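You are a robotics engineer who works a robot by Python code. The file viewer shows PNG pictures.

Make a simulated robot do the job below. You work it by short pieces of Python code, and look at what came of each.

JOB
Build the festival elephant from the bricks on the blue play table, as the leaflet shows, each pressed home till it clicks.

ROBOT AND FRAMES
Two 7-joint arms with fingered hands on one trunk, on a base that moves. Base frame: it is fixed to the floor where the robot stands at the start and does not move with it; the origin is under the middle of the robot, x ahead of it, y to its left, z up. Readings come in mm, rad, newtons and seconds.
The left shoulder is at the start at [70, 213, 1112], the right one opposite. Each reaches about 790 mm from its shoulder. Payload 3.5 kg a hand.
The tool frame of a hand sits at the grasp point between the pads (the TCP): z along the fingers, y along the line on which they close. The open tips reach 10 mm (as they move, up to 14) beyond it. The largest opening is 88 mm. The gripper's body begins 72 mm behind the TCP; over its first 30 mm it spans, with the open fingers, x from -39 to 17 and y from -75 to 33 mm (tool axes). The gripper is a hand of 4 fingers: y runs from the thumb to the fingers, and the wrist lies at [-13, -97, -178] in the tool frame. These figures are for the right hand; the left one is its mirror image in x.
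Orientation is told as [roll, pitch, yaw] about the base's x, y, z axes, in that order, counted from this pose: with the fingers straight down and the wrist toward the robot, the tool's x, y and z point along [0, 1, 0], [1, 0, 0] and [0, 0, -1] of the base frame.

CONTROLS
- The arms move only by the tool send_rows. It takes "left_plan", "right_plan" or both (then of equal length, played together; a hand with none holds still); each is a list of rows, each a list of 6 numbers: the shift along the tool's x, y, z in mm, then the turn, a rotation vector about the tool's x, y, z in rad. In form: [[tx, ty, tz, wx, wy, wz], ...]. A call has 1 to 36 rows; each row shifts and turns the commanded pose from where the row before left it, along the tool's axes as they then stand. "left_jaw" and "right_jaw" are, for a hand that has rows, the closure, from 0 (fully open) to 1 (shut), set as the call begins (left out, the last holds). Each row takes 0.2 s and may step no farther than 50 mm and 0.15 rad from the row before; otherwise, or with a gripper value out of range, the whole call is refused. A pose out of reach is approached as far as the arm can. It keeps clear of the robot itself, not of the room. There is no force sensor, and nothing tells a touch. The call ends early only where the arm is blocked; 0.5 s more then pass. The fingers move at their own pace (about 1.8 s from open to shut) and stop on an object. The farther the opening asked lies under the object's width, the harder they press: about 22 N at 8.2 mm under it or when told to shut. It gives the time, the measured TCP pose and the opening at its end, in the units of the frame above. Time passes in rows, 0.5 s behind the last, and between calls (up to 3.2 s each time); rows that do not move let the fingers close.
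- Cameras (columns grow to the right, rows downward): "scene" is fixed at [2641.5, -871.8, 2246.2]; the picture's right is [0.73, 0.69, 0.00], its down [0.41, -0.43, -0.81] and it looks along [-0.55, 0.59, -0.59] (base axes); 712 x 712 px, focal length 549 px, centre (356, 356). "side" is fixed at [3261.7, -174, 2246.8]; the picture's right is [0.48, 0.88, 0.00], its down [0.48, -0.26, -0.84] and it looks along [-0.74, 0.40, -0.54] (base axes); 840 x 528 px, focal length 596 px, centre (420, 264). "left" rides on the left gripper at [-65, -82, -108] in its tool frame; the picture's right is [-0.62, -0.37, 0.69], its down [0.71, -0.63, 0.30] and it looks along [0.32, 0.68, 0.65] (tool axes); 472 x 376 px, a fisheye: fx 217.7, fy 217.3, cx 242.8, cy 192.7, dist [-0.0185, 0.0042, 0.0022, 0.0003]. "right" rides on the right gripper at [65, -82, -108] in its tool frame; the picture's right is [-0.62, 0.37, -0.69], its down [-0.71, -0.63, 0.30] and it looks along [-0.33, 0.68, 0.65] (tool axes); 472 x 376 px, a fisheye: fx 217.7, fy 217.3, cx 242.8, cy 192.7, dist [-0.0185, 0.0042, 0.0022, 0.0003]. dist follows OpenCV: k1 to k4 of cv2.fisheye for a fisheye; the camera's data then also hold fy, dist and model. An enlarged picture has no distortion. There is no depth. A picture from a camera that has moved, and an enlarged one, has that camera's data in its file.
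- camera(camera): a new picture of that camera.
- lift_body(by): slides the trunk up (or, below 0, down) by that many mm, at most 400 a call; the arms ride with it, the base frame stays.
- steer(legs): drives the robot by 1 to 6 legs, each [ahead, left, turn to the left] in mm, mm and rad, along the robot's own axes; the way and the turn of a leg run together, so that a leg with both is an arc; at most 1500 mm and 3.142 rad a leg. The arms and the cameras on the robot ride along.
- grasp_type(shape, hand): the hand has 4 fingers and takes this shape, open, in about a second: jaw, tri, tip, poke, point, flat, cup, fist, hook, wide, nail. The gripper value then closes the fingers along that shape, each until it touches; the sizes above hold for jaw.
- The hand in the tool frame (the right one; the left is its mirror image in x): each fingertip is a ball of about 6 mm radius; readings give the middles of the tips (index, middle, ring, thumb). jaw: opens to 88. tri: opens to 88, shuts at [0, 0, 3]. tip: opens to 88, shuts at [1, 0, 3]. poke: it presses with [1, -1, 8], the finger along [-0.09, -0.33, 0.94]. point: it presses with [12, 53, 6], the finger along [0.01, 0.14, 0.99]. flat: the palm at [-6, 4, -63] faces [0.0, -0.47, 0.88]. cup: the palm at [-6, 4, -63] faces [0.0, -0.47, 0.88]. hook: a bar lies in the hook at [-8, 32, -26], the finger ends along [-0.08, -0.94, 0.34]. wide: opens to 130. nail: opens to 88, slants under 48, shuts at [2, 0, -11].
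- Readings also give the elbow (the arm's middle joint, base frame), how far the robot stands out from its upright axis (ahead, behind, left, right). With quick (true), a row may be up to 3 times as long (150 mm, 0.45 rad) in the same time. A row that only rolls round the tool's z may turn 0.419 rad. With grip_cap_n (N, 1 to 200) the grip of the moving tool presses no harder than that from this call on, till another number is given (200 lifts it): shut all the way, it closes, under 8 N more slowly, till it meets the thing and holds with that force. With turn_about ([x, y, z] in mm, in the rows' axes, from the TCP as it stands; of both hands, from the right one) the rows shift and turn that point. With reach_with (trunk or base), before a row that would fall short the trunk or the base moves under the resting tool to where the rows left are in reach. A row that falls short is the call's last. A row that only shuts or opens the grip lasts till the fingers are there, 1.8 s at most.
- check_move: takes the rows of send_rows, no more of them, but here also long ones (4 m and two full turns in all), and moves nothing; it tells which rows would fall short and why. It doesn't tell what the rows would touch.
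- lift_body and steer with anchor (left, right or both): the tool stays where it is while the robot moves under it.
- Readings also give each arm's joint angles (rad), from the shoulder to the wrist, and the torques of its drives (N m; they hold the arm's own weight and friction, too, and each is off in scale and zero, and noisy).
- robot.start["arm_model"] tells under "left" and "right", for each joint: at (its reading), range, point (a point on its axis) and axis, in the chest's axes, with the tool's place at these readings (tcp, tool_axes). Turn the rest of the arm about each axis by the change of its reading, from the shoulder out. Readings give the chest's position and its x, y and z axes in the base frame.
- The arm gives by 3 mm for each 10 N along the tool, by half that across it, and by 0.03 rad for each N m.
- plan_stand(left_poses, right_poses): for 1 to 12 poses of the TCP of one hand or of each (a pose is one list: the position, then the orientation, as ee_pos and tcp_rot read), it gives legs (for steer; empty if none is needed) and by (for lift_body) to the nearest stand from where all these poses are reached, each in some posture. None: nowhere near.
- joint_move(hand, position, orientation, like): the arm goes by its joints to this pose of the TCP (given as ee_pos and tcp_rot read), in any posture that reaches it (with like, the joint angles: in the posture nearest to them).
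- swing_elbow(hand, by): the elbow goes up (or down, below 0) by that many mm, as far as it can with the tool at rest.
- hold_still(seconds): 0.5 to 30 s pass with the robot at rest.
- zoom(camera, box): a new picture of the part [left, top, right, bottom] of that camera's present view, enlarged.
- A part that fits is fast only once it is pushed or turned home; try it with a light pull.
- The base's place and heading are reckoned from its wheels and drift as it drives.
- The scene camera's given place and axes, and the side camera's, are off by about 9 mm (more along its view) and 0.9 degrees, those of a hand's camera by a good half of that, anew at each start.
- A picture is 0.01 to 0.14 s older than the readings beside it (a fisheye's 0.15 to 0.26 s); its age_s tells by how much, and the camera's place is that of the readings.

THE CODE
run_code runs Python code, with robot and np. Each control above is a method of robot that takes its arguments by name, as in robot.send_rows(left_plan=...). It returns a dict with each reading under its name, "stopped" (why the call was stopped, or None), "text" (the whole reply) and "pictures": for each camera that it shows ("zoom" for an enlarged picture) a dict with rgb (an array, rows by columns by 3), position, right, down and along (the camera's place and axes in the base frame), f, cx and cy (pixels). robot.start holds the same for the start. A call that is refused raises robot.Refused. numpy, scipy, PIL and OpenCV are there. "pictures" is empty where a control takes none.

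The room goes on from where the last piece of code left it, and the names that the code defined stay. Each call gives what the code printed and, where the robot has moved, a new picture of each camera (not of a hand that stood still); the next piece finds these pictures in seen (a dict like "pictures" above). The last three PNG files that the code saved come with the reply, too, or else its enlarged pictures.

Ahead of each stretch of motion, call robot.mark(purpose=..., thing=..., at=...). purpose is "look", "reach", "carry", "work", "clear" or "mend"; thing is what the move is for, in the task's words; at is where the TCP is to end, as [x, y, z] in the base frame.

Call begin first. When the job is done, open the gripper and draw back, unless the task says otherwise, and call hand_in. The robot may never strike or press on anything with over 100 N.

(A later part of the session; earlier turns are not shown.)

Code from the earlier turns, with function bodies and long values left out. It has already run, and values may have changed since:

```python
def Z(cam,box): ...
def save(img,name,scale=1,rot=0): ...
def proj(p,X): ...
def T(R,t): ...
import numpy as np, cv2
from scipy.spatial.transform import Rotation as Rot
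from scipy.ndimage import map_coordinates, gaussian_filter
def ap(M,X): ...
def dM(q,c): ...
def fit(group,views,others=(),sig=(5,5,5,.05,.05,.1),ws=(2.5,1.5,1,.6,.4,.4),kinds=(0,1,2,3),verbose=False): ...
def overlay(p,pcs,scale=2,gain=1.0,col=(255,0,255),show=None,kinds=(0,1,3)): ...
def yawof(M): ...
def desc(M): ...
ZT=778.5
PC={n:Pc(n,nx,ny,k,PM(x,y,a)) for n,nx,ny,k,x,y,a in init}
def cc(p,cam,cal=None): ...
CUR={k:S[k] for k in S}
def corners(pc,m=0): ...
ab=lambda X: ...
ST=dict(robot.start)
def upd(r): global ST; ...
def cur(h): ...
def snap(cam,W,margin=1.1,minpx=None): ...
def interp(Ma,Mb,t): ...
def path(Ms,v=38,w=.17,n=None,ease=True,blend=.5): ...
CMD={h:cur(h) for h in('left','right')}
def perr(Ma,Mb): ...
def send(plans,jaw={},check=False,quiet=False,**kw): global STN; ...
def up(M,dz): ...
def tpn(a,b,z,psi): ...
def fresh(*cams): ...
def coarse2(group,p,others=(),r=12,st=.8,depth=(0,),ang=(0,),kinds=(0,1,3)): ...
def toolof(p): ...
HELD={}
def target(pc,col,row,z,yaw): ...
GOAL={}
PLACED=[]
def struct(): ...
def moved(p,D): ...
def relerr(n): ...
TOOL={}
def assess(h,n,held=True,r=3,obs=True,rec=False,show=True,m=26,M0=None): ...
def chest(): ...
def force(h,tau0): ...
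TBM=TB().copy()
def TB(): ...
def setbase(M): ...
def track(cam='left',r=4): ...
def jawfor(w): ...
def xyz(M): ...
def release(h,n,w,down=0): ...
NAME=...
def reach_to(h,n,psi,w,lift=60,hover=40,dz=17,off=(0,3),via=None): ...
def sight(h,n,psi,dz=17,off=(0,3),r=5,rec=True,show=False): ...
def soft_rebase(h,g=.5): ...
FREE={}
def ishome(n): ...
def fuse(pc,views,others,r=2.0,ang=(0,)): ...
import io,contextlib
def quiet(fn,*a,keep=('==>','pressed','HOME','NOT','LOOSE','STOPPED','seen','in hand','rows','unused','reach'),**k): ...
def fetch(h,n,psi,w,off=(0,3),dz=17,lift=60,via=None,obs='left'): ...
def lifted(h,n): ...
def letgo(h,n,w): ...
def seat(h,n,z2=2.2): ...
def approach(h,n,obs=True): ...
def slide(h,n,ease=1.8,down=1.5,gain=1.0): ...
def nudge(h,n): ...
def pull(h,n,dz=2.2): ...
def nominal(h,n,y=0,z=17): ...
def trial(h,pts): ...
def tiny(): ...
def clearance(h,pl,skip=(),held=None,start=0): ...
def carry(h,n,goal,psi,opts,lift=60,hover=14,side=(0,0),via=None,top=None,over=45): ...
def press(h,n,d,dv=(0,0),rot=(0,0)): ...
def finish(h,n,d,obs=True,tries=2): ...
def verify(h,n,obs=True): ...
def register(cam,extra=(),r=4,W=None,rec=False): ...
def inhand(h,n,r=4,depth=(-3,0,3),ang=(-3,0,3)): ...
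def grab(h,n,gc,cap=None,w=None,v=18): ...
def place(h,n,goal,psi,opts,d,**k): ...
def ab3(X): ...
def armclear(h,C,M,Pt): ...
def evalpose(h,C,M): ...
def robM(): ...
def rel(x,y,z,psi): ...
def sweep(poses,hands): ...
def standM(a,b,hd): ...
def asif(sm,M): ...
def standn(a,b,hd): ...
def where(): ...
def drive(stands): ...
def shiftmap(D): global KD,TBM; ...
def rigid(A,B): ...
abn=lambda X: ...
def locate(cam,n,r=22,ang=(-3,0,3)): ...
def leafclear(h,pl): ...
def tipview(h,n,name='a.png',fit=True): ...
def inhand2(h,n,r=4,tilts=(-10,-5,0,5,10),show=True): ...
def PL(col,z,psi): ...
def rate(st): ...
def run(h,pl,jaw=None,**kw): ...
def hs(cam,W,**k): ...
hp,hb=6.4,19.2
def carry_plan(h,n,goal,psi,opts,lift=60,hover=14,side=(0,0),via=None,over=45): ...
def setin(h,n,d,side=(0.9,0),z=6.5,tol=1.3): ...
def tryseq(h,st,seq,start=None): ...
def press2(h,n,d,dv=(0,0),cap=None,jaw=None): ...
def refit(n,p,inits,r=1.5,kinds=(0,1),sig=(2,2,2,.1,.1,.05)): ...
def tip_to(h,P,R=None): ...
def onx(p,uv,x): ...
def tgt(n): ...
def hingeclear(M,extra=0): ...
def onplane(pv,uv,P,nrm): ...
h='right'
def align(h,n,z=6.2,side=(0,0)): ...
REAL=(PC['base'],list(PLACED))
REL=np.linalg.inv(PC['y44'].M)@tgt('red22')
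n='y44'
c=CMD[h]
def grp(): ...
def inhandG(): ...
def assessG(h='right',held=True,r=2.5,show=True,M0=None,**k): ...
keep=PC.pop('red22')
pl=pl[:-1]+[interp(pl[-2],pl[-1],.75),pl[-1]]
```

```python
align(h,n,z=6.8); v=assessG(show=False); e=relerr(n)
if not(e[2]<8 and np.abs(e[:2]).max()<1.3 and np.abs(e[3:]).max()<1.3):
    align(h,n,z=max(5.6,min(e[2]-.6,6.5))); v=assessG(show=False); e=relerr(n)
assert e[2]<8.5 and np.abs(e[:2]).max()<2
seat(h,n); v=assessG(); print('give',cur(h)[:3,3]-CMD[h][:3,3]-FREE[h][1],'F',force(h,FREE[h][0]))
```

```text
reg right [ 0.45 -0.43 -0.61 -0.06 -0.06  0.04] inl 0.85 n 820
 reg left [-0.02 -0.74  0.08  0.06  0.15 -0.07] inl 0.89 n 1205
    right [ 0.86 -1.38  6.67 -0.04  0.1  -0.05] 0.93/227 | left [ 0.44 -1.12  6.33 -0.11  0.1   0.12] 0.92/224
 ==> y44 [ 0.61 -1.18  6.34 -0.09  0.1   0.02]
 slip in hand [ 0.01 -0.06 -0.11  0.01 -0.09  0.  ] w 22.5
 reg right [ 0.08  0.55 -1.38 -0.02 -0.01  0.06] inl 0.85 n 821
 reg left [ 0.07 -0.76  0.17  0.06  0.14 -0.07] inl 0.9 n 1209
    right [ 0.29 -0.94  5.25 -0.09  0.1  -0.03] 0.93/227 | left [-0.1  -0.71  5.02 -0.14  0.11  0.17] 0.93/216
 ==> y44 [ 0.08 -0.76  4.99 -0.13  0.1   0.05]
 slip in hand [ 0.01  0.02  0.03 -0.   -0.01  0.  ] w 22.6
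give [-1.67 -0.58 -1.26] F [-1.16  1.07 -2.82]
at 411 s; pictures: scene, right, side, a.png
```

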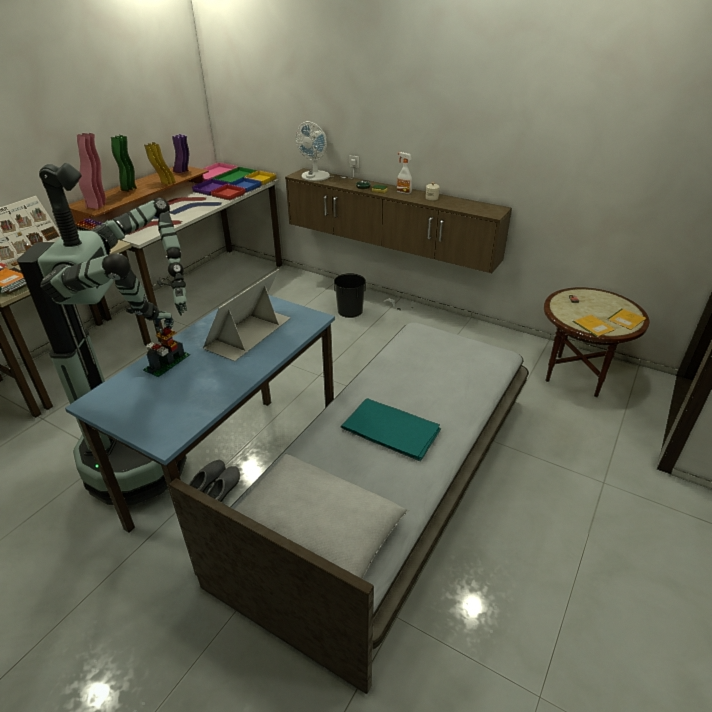

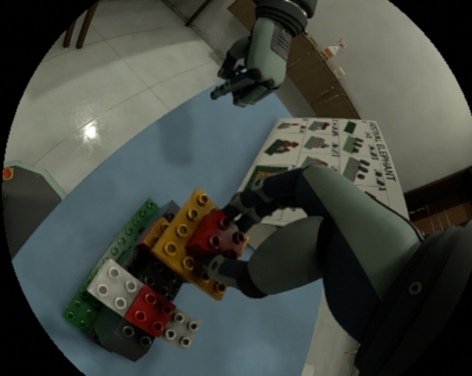

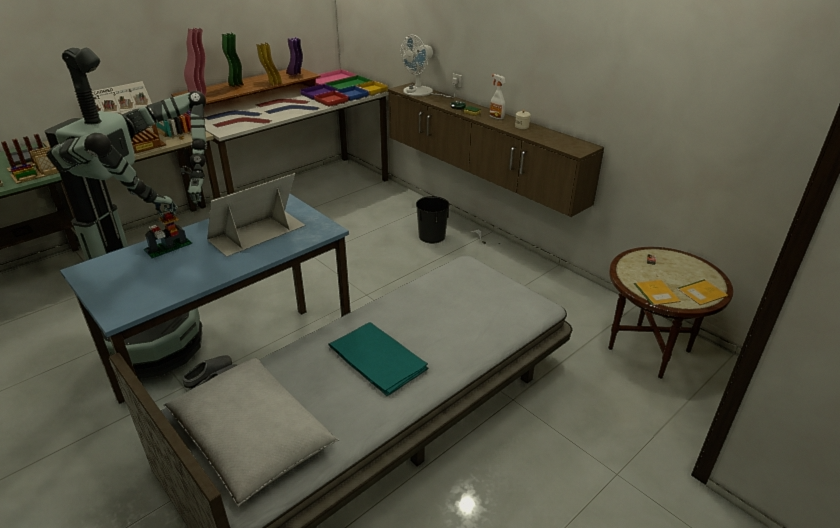

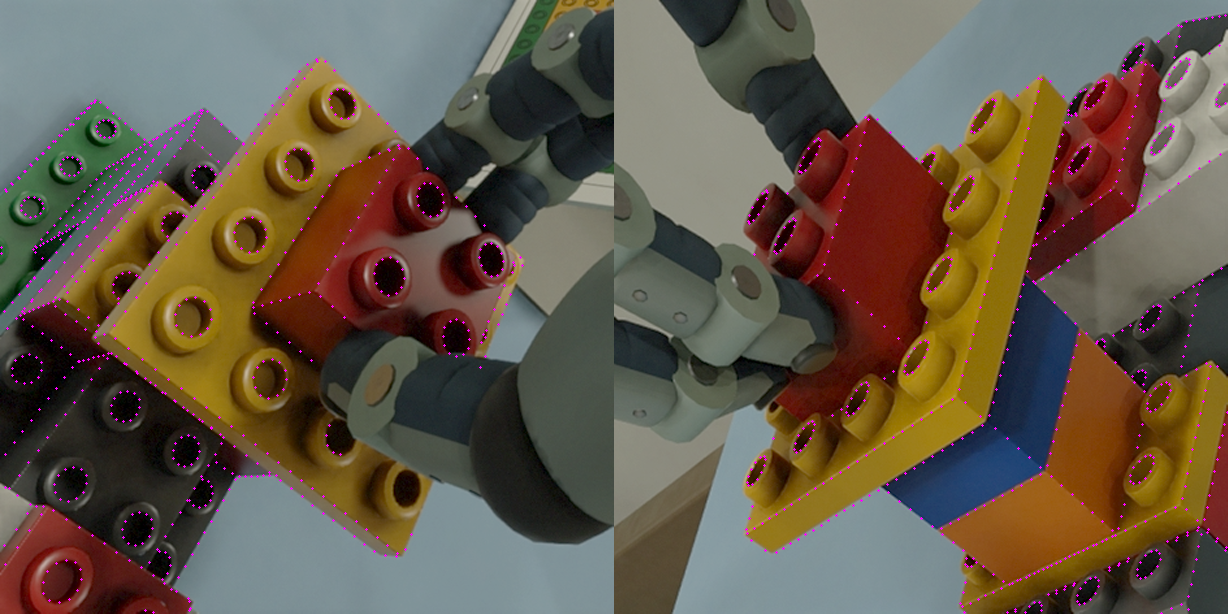

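```python
B=PC['base'].M[:3,:3]; c=CMD[h]; g=T(c[:3,:3],c[:3,3]+B@[-.05,.5,0])
send({h:[up(g,-.3),up(g,-1.5),up(g,-1.6)]},quiet=True)
v=assessG(); print('give',cur(h)[:3,3]-CMD[h][:3,3]-FREE[h][1],'F',force(h,FREE[h][0]))
```

```text
reg right [-0.1  -1.22 -0.53 -0.07  0.    0.12] inl 0.87 n 793
 reg left [ 0.44 -1.13  0.67 -0.03  0.02 -0.02] inl 0.9 n 1198
    right [ 0.19 -0.13  3.36  0.76 -0.    0.11] 0.92/229 | left [-0.2  -0.05  3.23  0.74  0.07  0.27] 0.95/218
 ==> y44 [ 0.02 -0.    3.17  0.74  0.04  0.17]
 slip in hand [-0.38  0.09  0.38  0.08  0.88  0.15] w 22.6
give [-0.75  0.77  1.64] F [ 0.24 -0.94 -3.13]
at 411 s; pictures: scene, side, a.png
```

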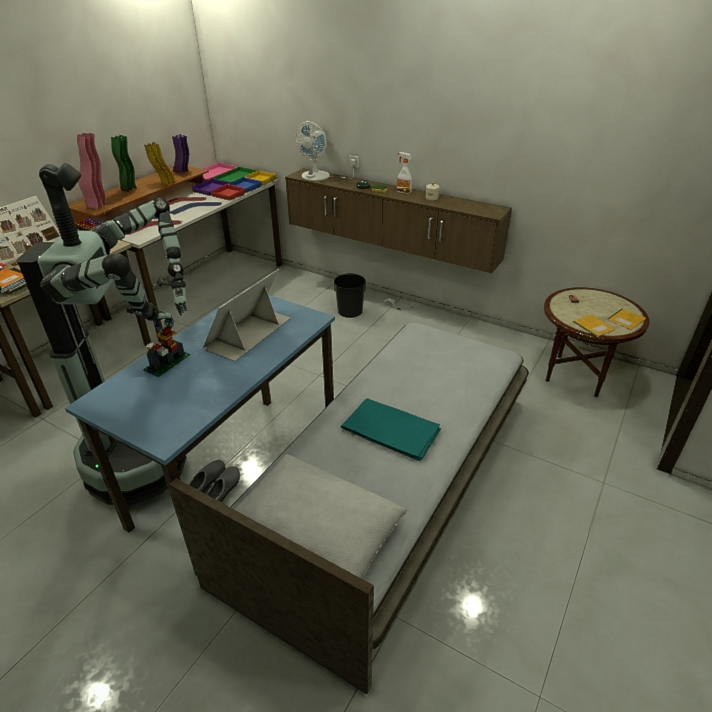

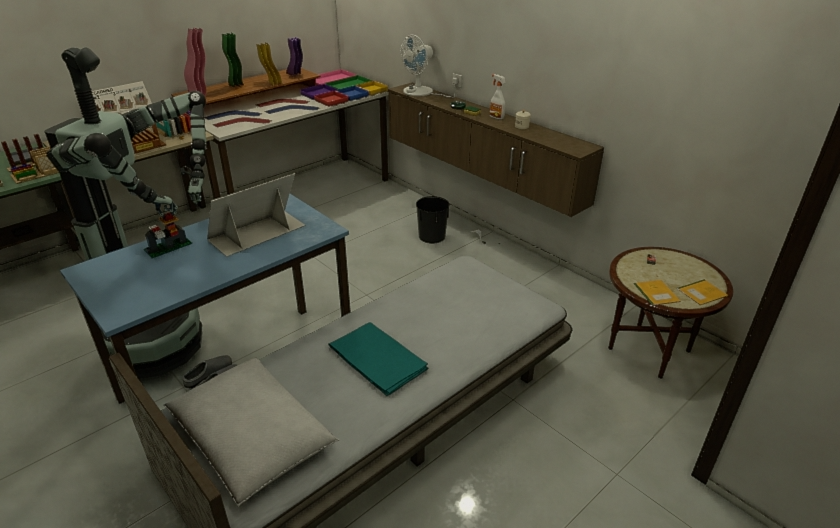

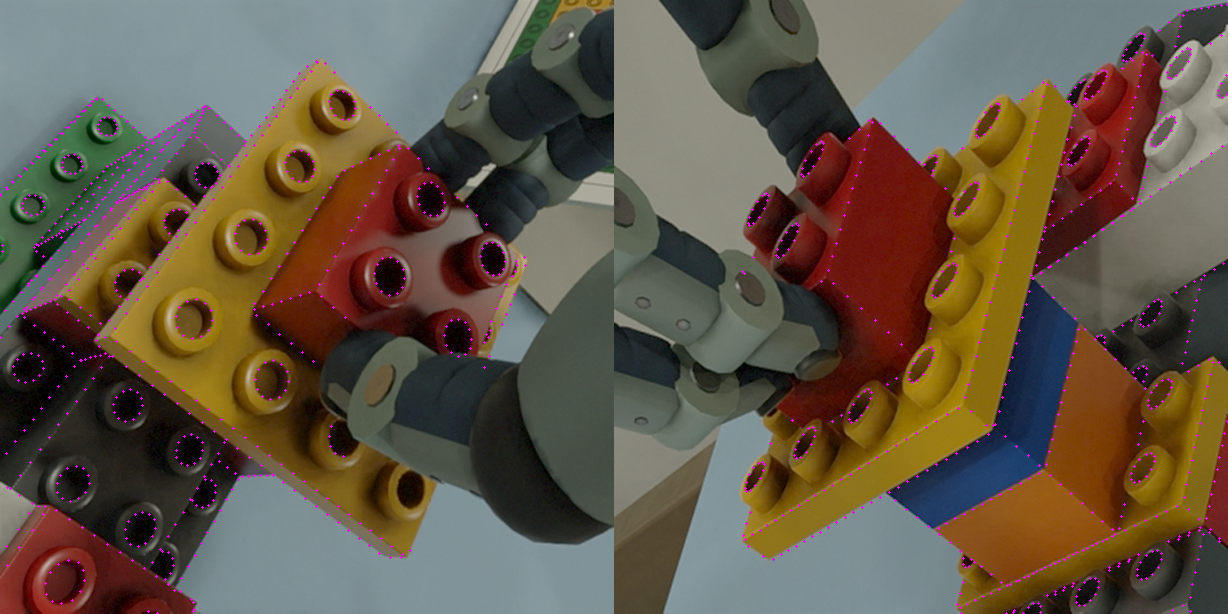

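```python
press(h,n,12.5); v=assessG(M0=up(tgt(n),.5),r=2); print(ishome(n))
if ishome(n):
    pull(h,n); v=assessG(M0=up(tgt(n),.5),r=2); print('after pull',ishome(n))
```

```text
pressed: give [-1.95  1.67  8.84] F [ -1.21   2.5  -20.79]
 reg right [ 0.43 -0.41 -0.96  0.01 -0.04 -0.04] inl 0.85 n 798
 reg left [-0.22 -0.86  0.3  -0.06  0.05 -0.  ] inl 0.9 n 1192
    right [ 0.17 -0.15  0.19  0.06 -0.18  0.08] 0.90/228 | left [-0.52 -0.36 -0.02  0.06 -0.06  0.32] 0.94/218
 ==> y44 [-0.06 -0.01 -0.13  0.05 -0.11  0.17]
 slip in hand [-0.12  0.99  1.72  0.46 -0.68  0.12] w 23.6
True
 reg right [ 1.57 -2.   -0.87 -0.07 -0.02  0.25] inl 0.85 n 776
 reg left [-0.35 -0.6  -0.13  0.03  0.19  0.06] inl 0.89 n 1200
    right [ 0.27 -0.11  0.34  0.03  0.01  0.2 ] 0.93/230 | left [-0.2  -0.04  0.    0.02 -0.02  0.24] 0.96/217
 ==> y44 [ 0.04  0.06 -0.    0.02 -0.01  0.21]
 slip in hand [ 0.21 -0.17 -0.75 -0.42 -0.06  0.11] w 22.9
after pull True
at 414 s; pictures: scene, right, side, a.png
```

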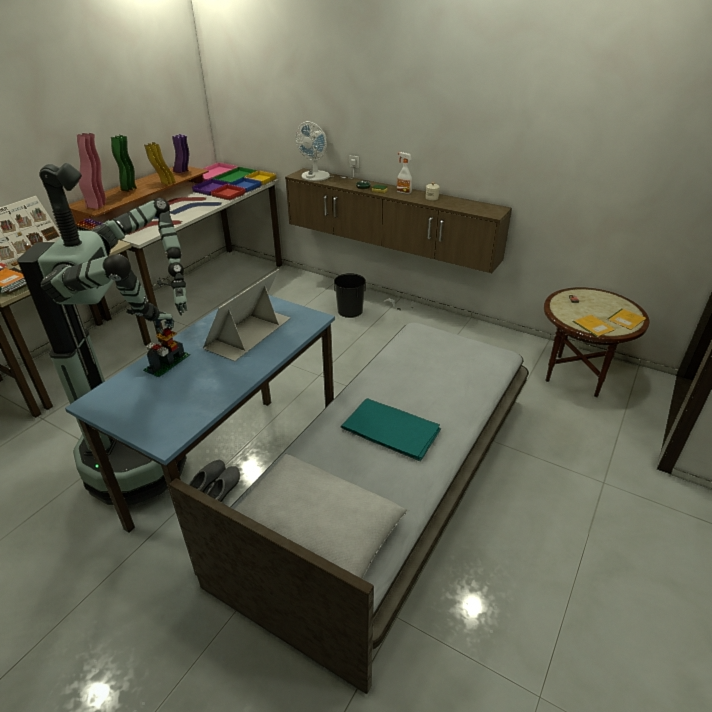

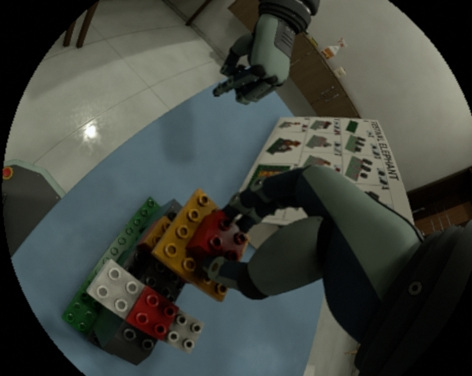

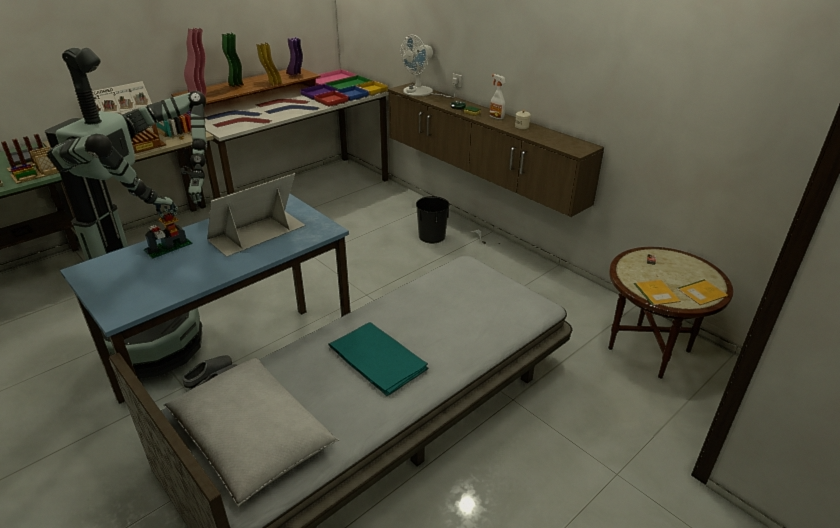

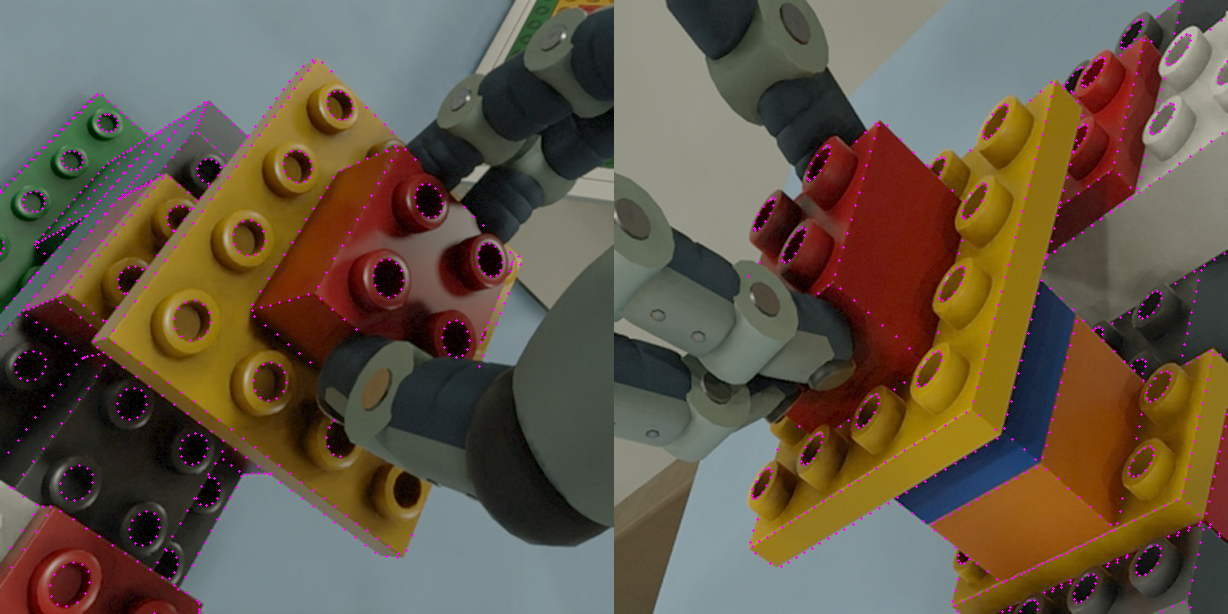

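```python
letgo(h,n,56)
GOAL['red22']=(3.5,2.5,3*hp+6*hb,round((yawof(PC['y44'].M@REL)-yawof(PC['base'].M))/90)*90); PLACED.append('red22'); PC['red22'].M=tgt('red22')
c=CMD[h]; end=tpn(285,250,905,110)
pl=[up(c,10),up(c,26)]+path([up(c,26),up(c,34),tpn(250,430,990,92),end],ease=False); pl=pl[:-1]+[interp(pl[-2],pl[-1],.75),pl[-1]]
print(clearance(h,pl))
robot.mark(purpose='clear',thing='the finished elephant',at=xyz(end)); run(h,pl,jaw=0.0)
fresh('left','right'); ims=[]
for cam in('left','right'):
    D,p=register(cam); ims.append(p)
save(np.hstack([np.clip(255*(cv2.resize(x['rgb'],None,fx=1.6,fy=1.6,interpolation=cv2.INTER_CUBIC)/255.)**(1/1.7),0,255).astype(np.uint8) for x in ims]),'a.png')
```

```text
lifted [-0.02 -0.4 ]
[(10, 'y44'), (13, 'red22'), (21, 'red22'), (35, 'red22'), (61, 'red22'), (77, 'y44'), (87, 'y44'), (94, 'white'), (96, 'white'), (108, 'white'), (124, 'white'), (135, 'white')]
right 12 rows; err [ 0.78  0.58  0.23  0.18  0.25 -0.09] w 86.5 q [ 2.21  0.81 -0.13  1.87 -0.26 -0.48 -2.  ] chest z 1251.2
 reg left [ 1.07 -1.5   1.38 -0.    0.07  0.71] inl 0.89 n 1446
 reg right [ 0.9  -1.32  0.69 -0.02  0.09  0.91] inl 0.87 n 1452
at 419 s; pictures: scene, right, side, a.png
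```

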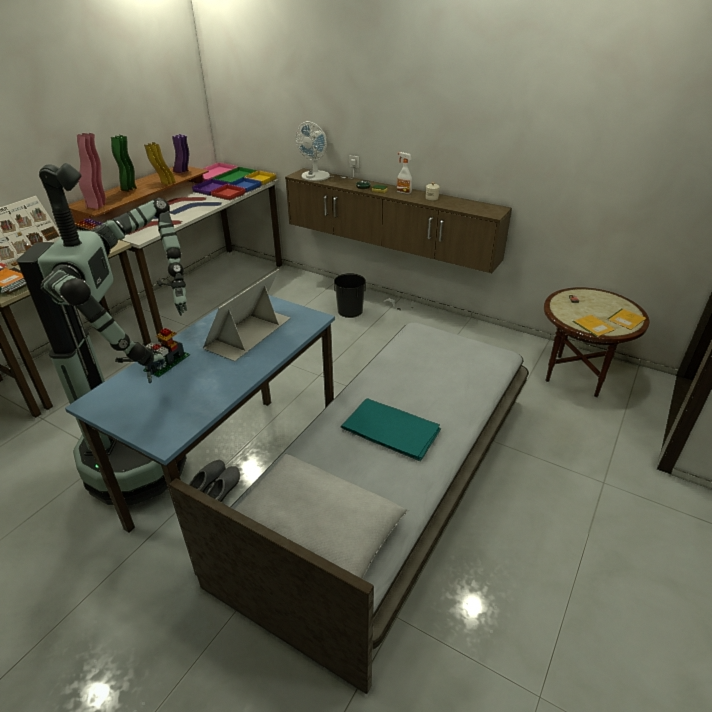

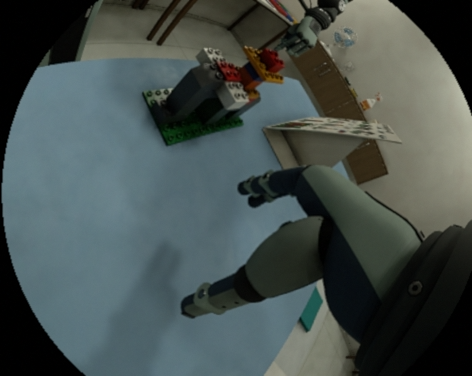

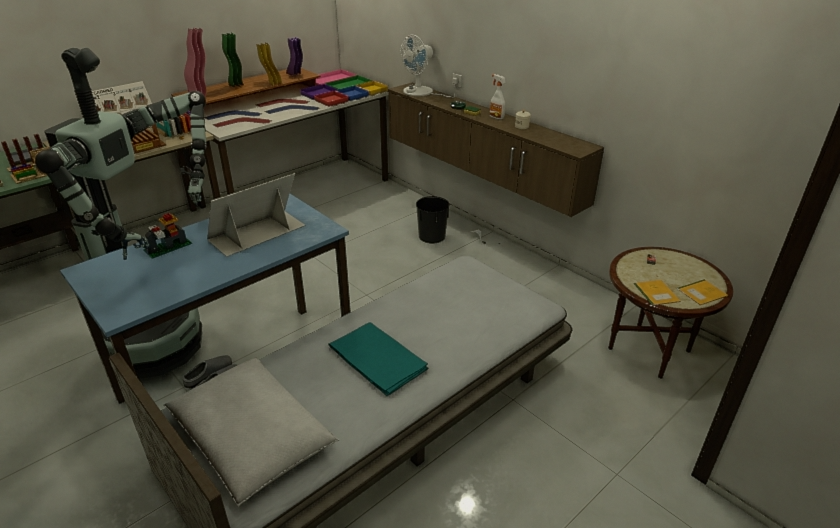

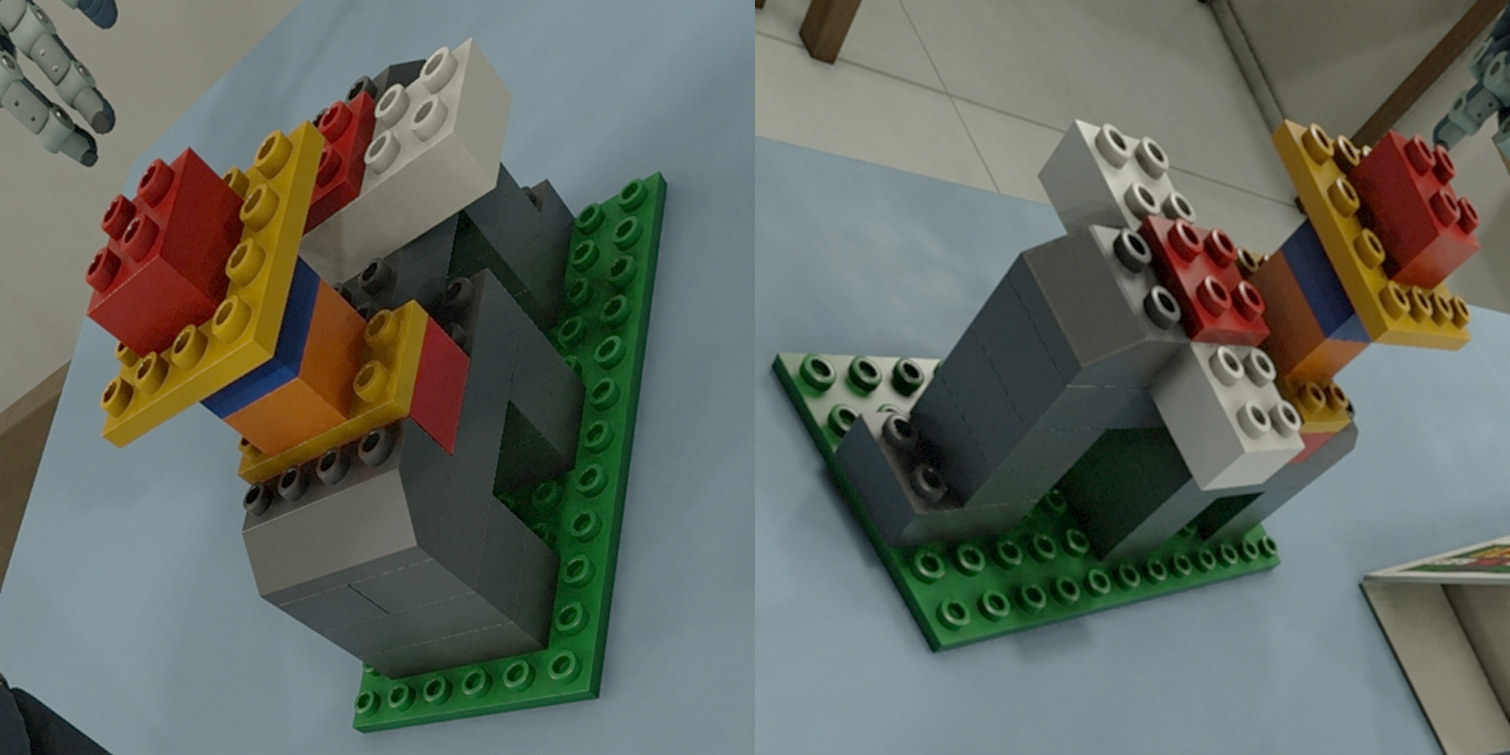

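```python
track('left'); fresh('left','right')
Ds={cam:quiet(register,cam)[0] for cam in('left','right')}
for k_ in PLACED:
    pc=PC[k_]; M_=pc.M.copy(); vs=[moved(hs(cam,ap(np.linalg.inv(Ds[cam]),corners(pc,6))),Ds[cam]) for cam in Ds]
    buf=io.StringIO()
    with contextlib.redirect_stdout(buf): sd=fuse(pc,vs,struct(),r=0)
    print(k_,relerr(k_).round(2),'sd z',round(sd[2],2),'unused' if buf.getvalue().count('unused')==2 else ''); pc.M=M_
print('plate now',ab(ap(np.linalg.inv(TBM),PC['base'].M[:3,3])),yawof(np.linalg.inv(TBM)@PC['base'].M)-13)
br=lambda x,s=1.5,g=1.9: np.clip(255*(cv2.resize(x['rgb'],None,fx=s,fy=s,interpolation=cv2.INTER_CUBIC)/255.)**(1/g),0,255).astype(np.uint8)
a=snap('right',np.vstack([corners(PC[k_]) for k_ in('s22','redpl','b22')])); b=snap('left',np.vstack([corners(PC[k_]) for k_ in('y24','blue','s24')]))
save(np.hstack([br(a),br(b)]),'a.png')
z=Z('left',[60,200,260,376]); save(br(z,2.2,1.3),'b.png',rot=-78)
```

```text
reg left [ 1.07 -1.5   1.38 -0.    0.07  0.71] inl 0.89 n 1449
C24 [ 0.26  0.2  -0.03  0.17  0.09 -0.15] sd z 0.33 
d23 [-0.12 -0.17  0.18 -0.29  0.22 -0.  ] sd z 0.36 
D24 [ 0.02 -0.08  0.39  0.15 -0.12 -0.09] sd z 0.38 
B24 [ 0.42  0.13  0.19 -0.12  0.11 -0.2 ] sd z 0.31 
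A24 [ 0.06  0.03  0.23  0.26 -0.12 -0.09] sd z 0.4 
a22 [ 0.04 -0.03  0.31 -0.12 -0.19 -0.11] sd z 0.32 
F26 [ 0.17  0.05  0.24  0.11 -0.1  -0.17] sd z 0.55 
R26 [ 0.32  0.23  0.16 -0.2   0.09 -0.15] sd z 0.73 
b22 [ 0.31  0.2   0.03  0.05 -0.13 -0.1 ] sd z 0.78 
s24 [-0.01  0.17  0.14  0.14  1.27 -0.09] sd z 0.25 
red24 [ 0.07 -0.09  0.32 -0.29 -0.08 -0.09] sd z 1.02 
L26 [-0.33 -0.18 -0.05  0.11  0.32 -0.02] sd z 0.25 
white [ 0.04 -0.01 -0.07  0.01 -0.21 -0.08] sd z 0.21 
s22 [ 0.05 -0.25  0.11 -0.42 -0.47  0.07] sd z 0.23 
redpl [ 0.04 -0.11 -0.01 -0.07 -0.22  0.04] sd z 0.21 
y24 [-0.08 -0.12  0.02  0.05  0.   -0.07] sd z 0.22 
orange [0.1  0.03 0.26 0.11 0.21 0.14] sd z 0.21 
blue [0. 0. 0. 0. 0. 0.] sd z 5.0 unused
y44 [-0.07 -0.16 -0.04  0.03 -0.01  0.21] sd z 0.19 
red22 [ 0.14  0.09  0.02  0.09 -0.03  0.38] sd z 0.19 
plate now [118.86 430.62] -88.92363229160004
at 419 s; pictures: a.png, b.png
```

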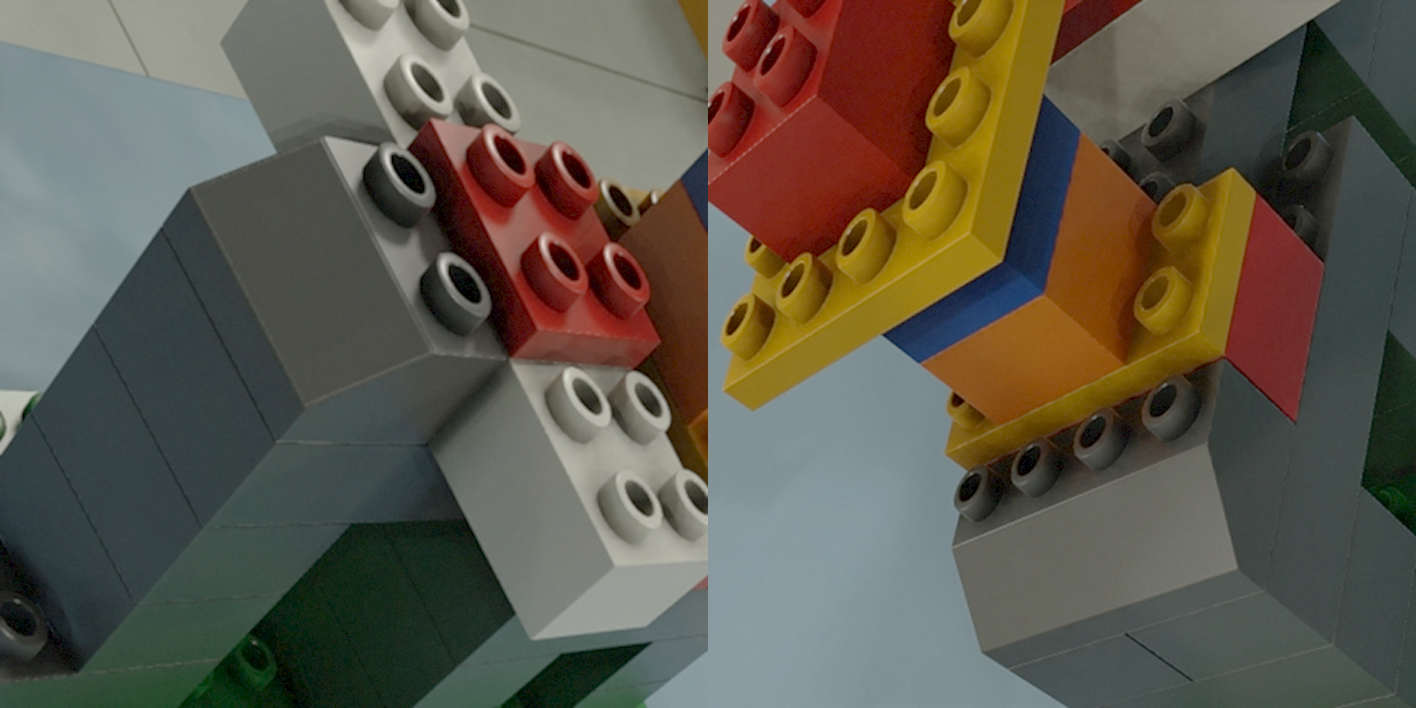

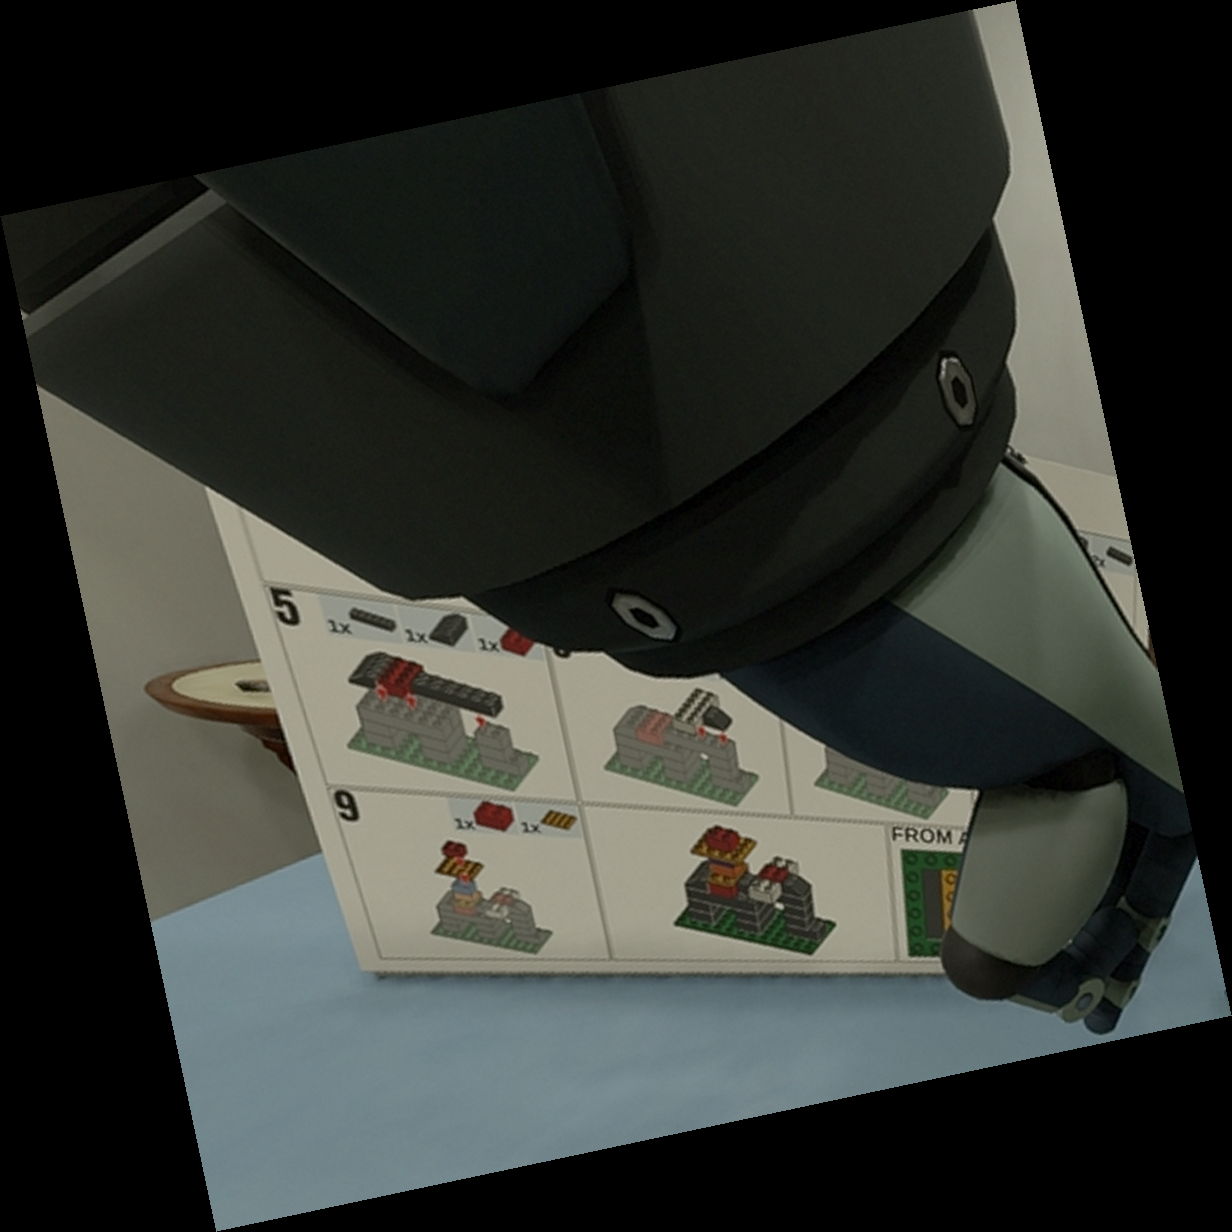

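```python
Bm_=PC['base'].M
def seam(cam,P0,P1):
    W=ap(Bm_,[P0,P1]); p=moved(snap(cam,ap(np.linalg.inv(Ds[cam]),np.vstack([W+[0,0,6],W-[0,0,6]]))),Ds[cam])
    t=np.linspace(0,1,40)[:,None,None]; dz=np.arange(-2.5,2.51,.05)
    X=W[0]+(W[1]-W[0])*t+dz[None,:,None]*np.array([0,0,1.]); uv=proj(p,X)-.5
    I=(p['rgb'].astype(float)/255)**2.2; I=map_coordinates(I.mean(2),[uv[...,1],uv[...,0]],order=1)
    out=[]
    for seg in(I[:20],I[20:]):
        pr=seg.mean(0); bg=np.polyval(np.polyfit(np.r_[dz[:20],dz[-20:]],np.r_[pr[:20],pr[-20:]],1),dz); out.append(round(float(((1-pr/bg)[20:-20]).sum()*.05),3))
    return out
for nm,z in[('s22/L26',hp+4*hb),('L26/b22',hp+3*hb),('b22/a22',hp+2*hb)]:
    print(nm,'front',seam('right',[79.68,-13,z],[79.68,13,z]),'far side',seam('right',[52,15.68,z],[77,15.68,z]))
for nm,z in[('s24/26',hp+3*hb),('26/A24',hp+2*hb),('A24/D24',hp+hb)]:
    print(nm,'tail',seam('left',[-79.68,-28,z],[-79.68,-4,z]))
```

```text
s22/L26 front [0.513, 0.543] far side [0.536, -0.296]
L26/b22 front [0.454, 0.462] far side [0.059, 0.25]
b22/a22 front [0.424, 0.385] far side [-0.054, -0.096]
s24/26 tail [-0.088, -0.109]
26/A24 tail [-0.129, -0.124]
A24/D24 tail [-0.856, -0.665]
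at 419 s; pictures: 1792_zoom.png, 1793_zoom.png, 1794_zoom.png
```

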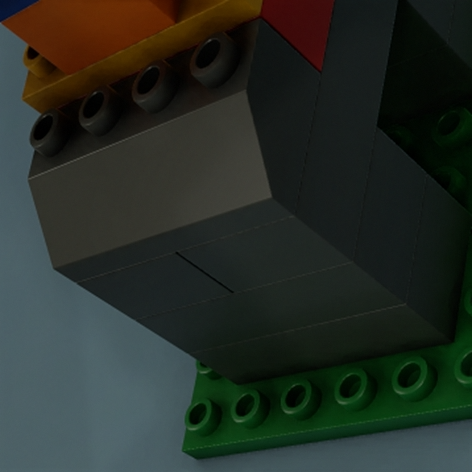

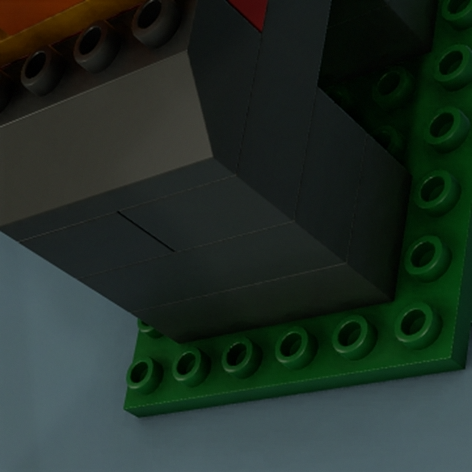

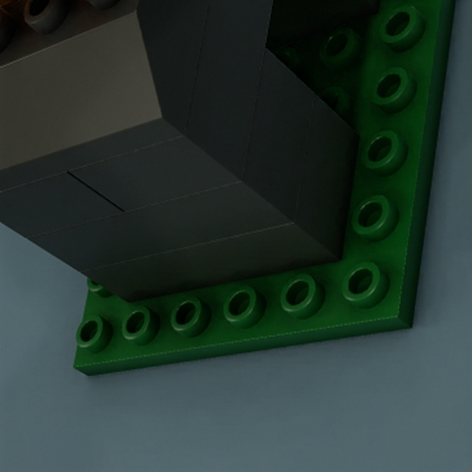

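```python
robot.mark(purpose='clear',thing='the finished elephant',at=xyz(CMD['left']))
upd(robot.grasp_type(shape='jaw',hand='left')); fresh('left','right')
print(ST['left_width'],ST['right_width'],[clearance(hh,[CMD[hh]]) for hh in('left','right')])
D,p=register('left'); z=Z('scene',[120,300,240,420]); save(np.clip(255*(z['rgb']/255.)**(1/1.3),0,255).astype(np.uint8),'a.png',1.3)
```

```text
79.5 86.5 [[(86, 's24')], [(123, 'white')]]
 reg left [-0.08 -0.22  1.49 -0.02  0.06 -0.02] inl 0.9 n 1439
at 420 s; pictures: scene, left, side, a.png
```

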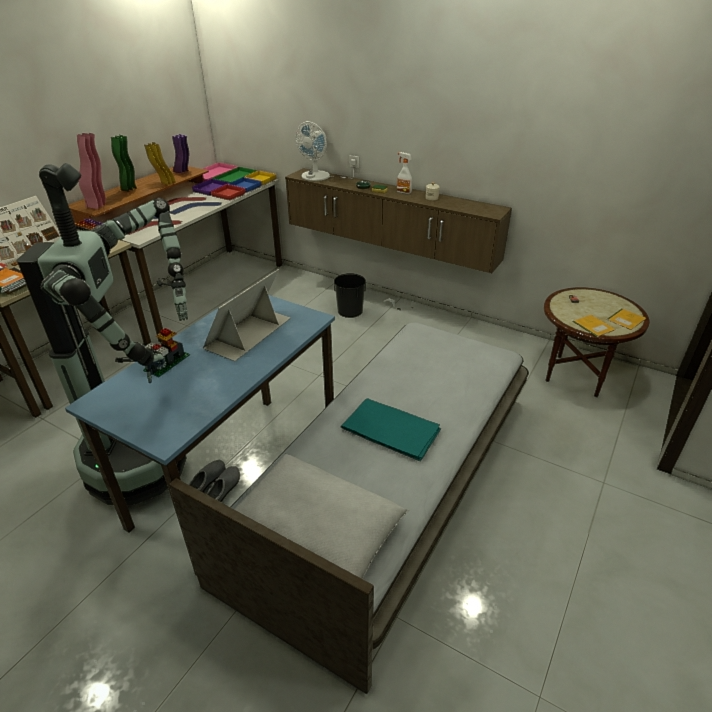

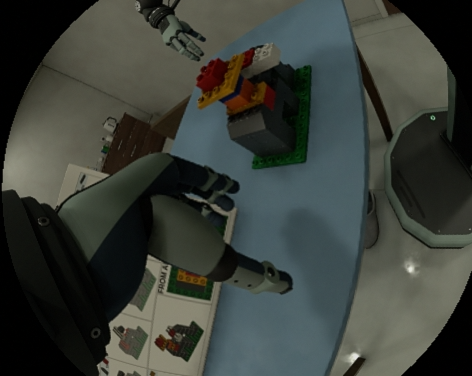

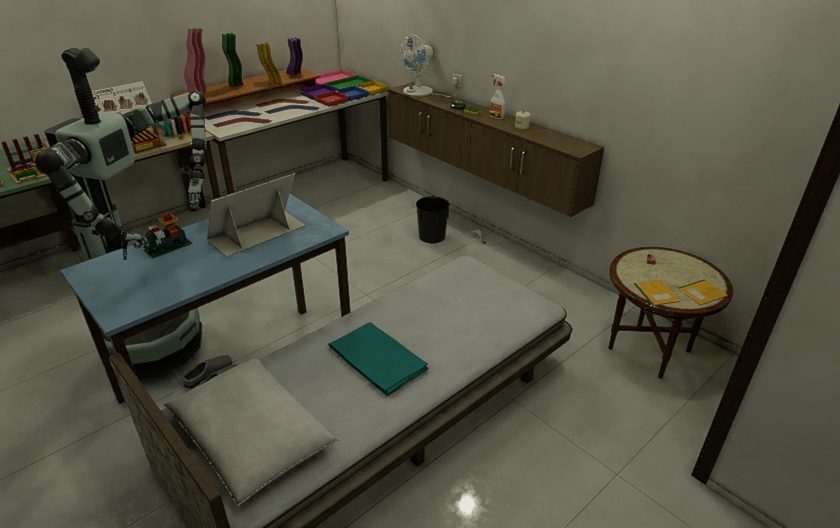

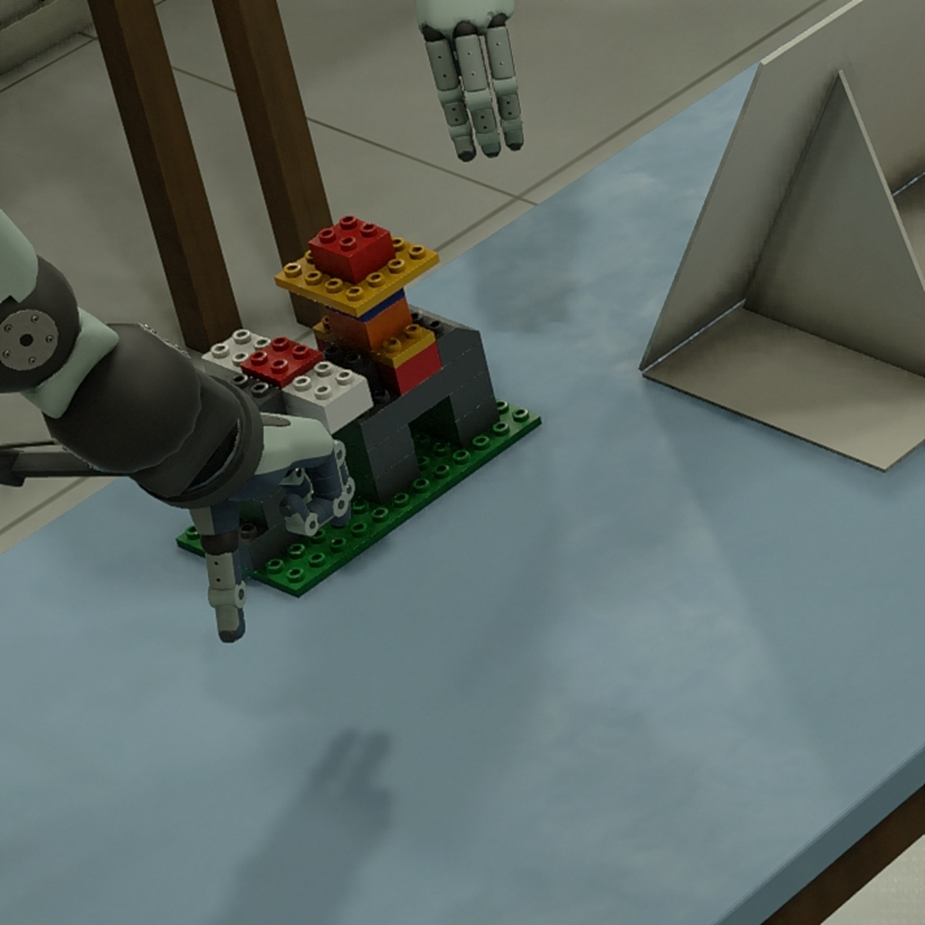

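```python
eL=tpn(0,730,950,-42); eR=tpn(310,190,945,100)
plL=path([CMD['left'],eL]); plR=path([CMD['right'],eR],n=len(plL))
t=send({'left':plL,'right':plR},check=True); print(t.split('\nleft fingertips')[0],min(leafclear('left',plL))); assert 'every row' in t
robot.mark(purpose='clear',thing='the finished elephant',at=xyz(eL))
send({'left':plL,'right':plR},jaw={'left':0,'right':0}); fresh('left','right')
print([clearance(hh,[CMD[hh]]) for hh in('left','right')]); D,p=register('right'); save(overlay(p,struct(),1.5,1.7),'a.png')
```

```text
every row is in reach 155
left 6 rows; err [-0.22 -0.04 -0.27 -0.1   0.06 -0.16] w 88.0 q [ 2.34  1.07  0.23  2.06  0.28 -0.33 -1.98] chest z 1251.3
right 6 rows; err [ 0.32  0.09 -1.37  0.21 -0.22 -0.18] w 86.5 q [ 2.5   0.91 -0.38  1.87 -0.23 -0.56 -1.96] chest z 1251.3
[[(200, 's24')], [(194, 'white')]]
 reg right [-0.3   0.66 -0.02 -0.04  0.09 -0.07] inl 0.87 n 1467
at 422 s; pictures: scene, right, left, side, a.png
```

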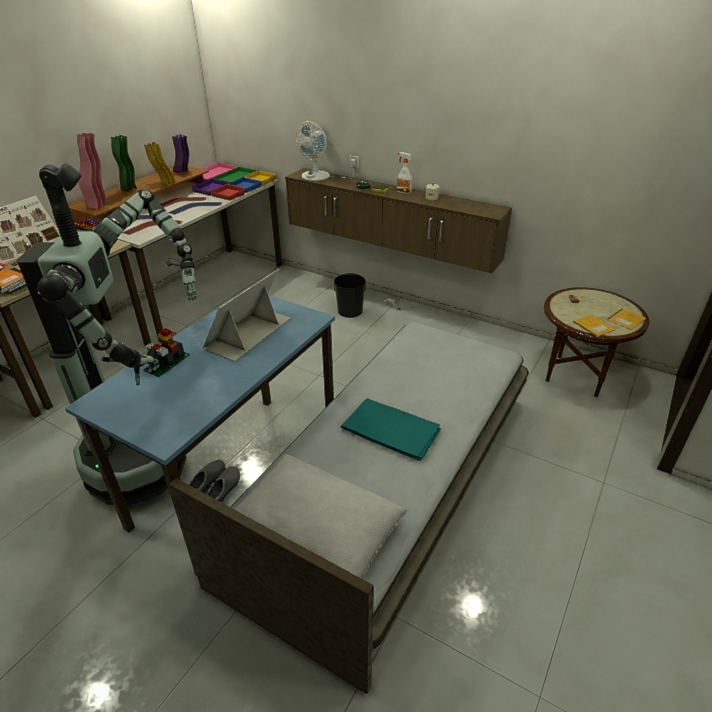

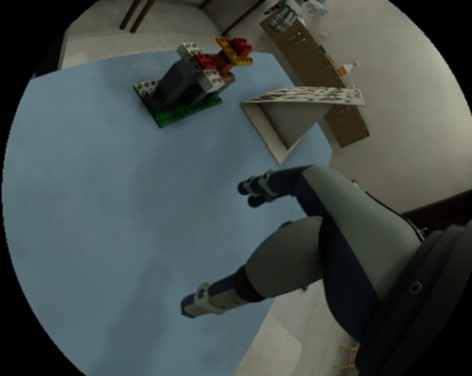

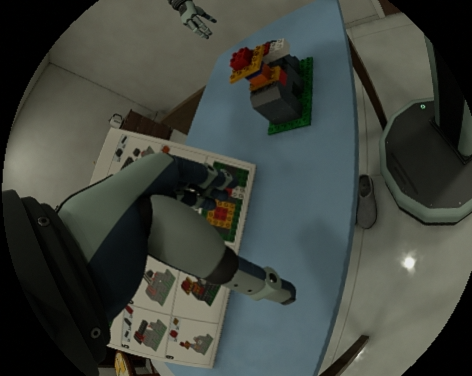

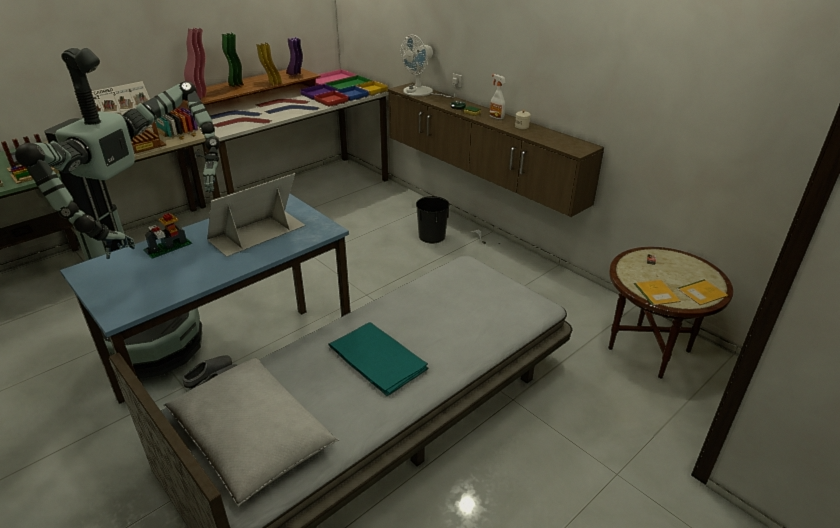

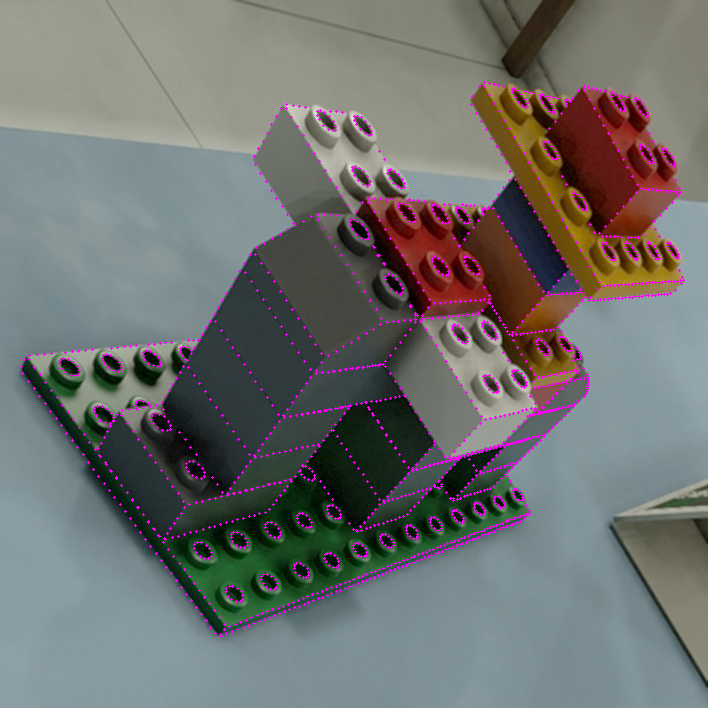

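Request:
hand_in()

```text
Handed in.
```

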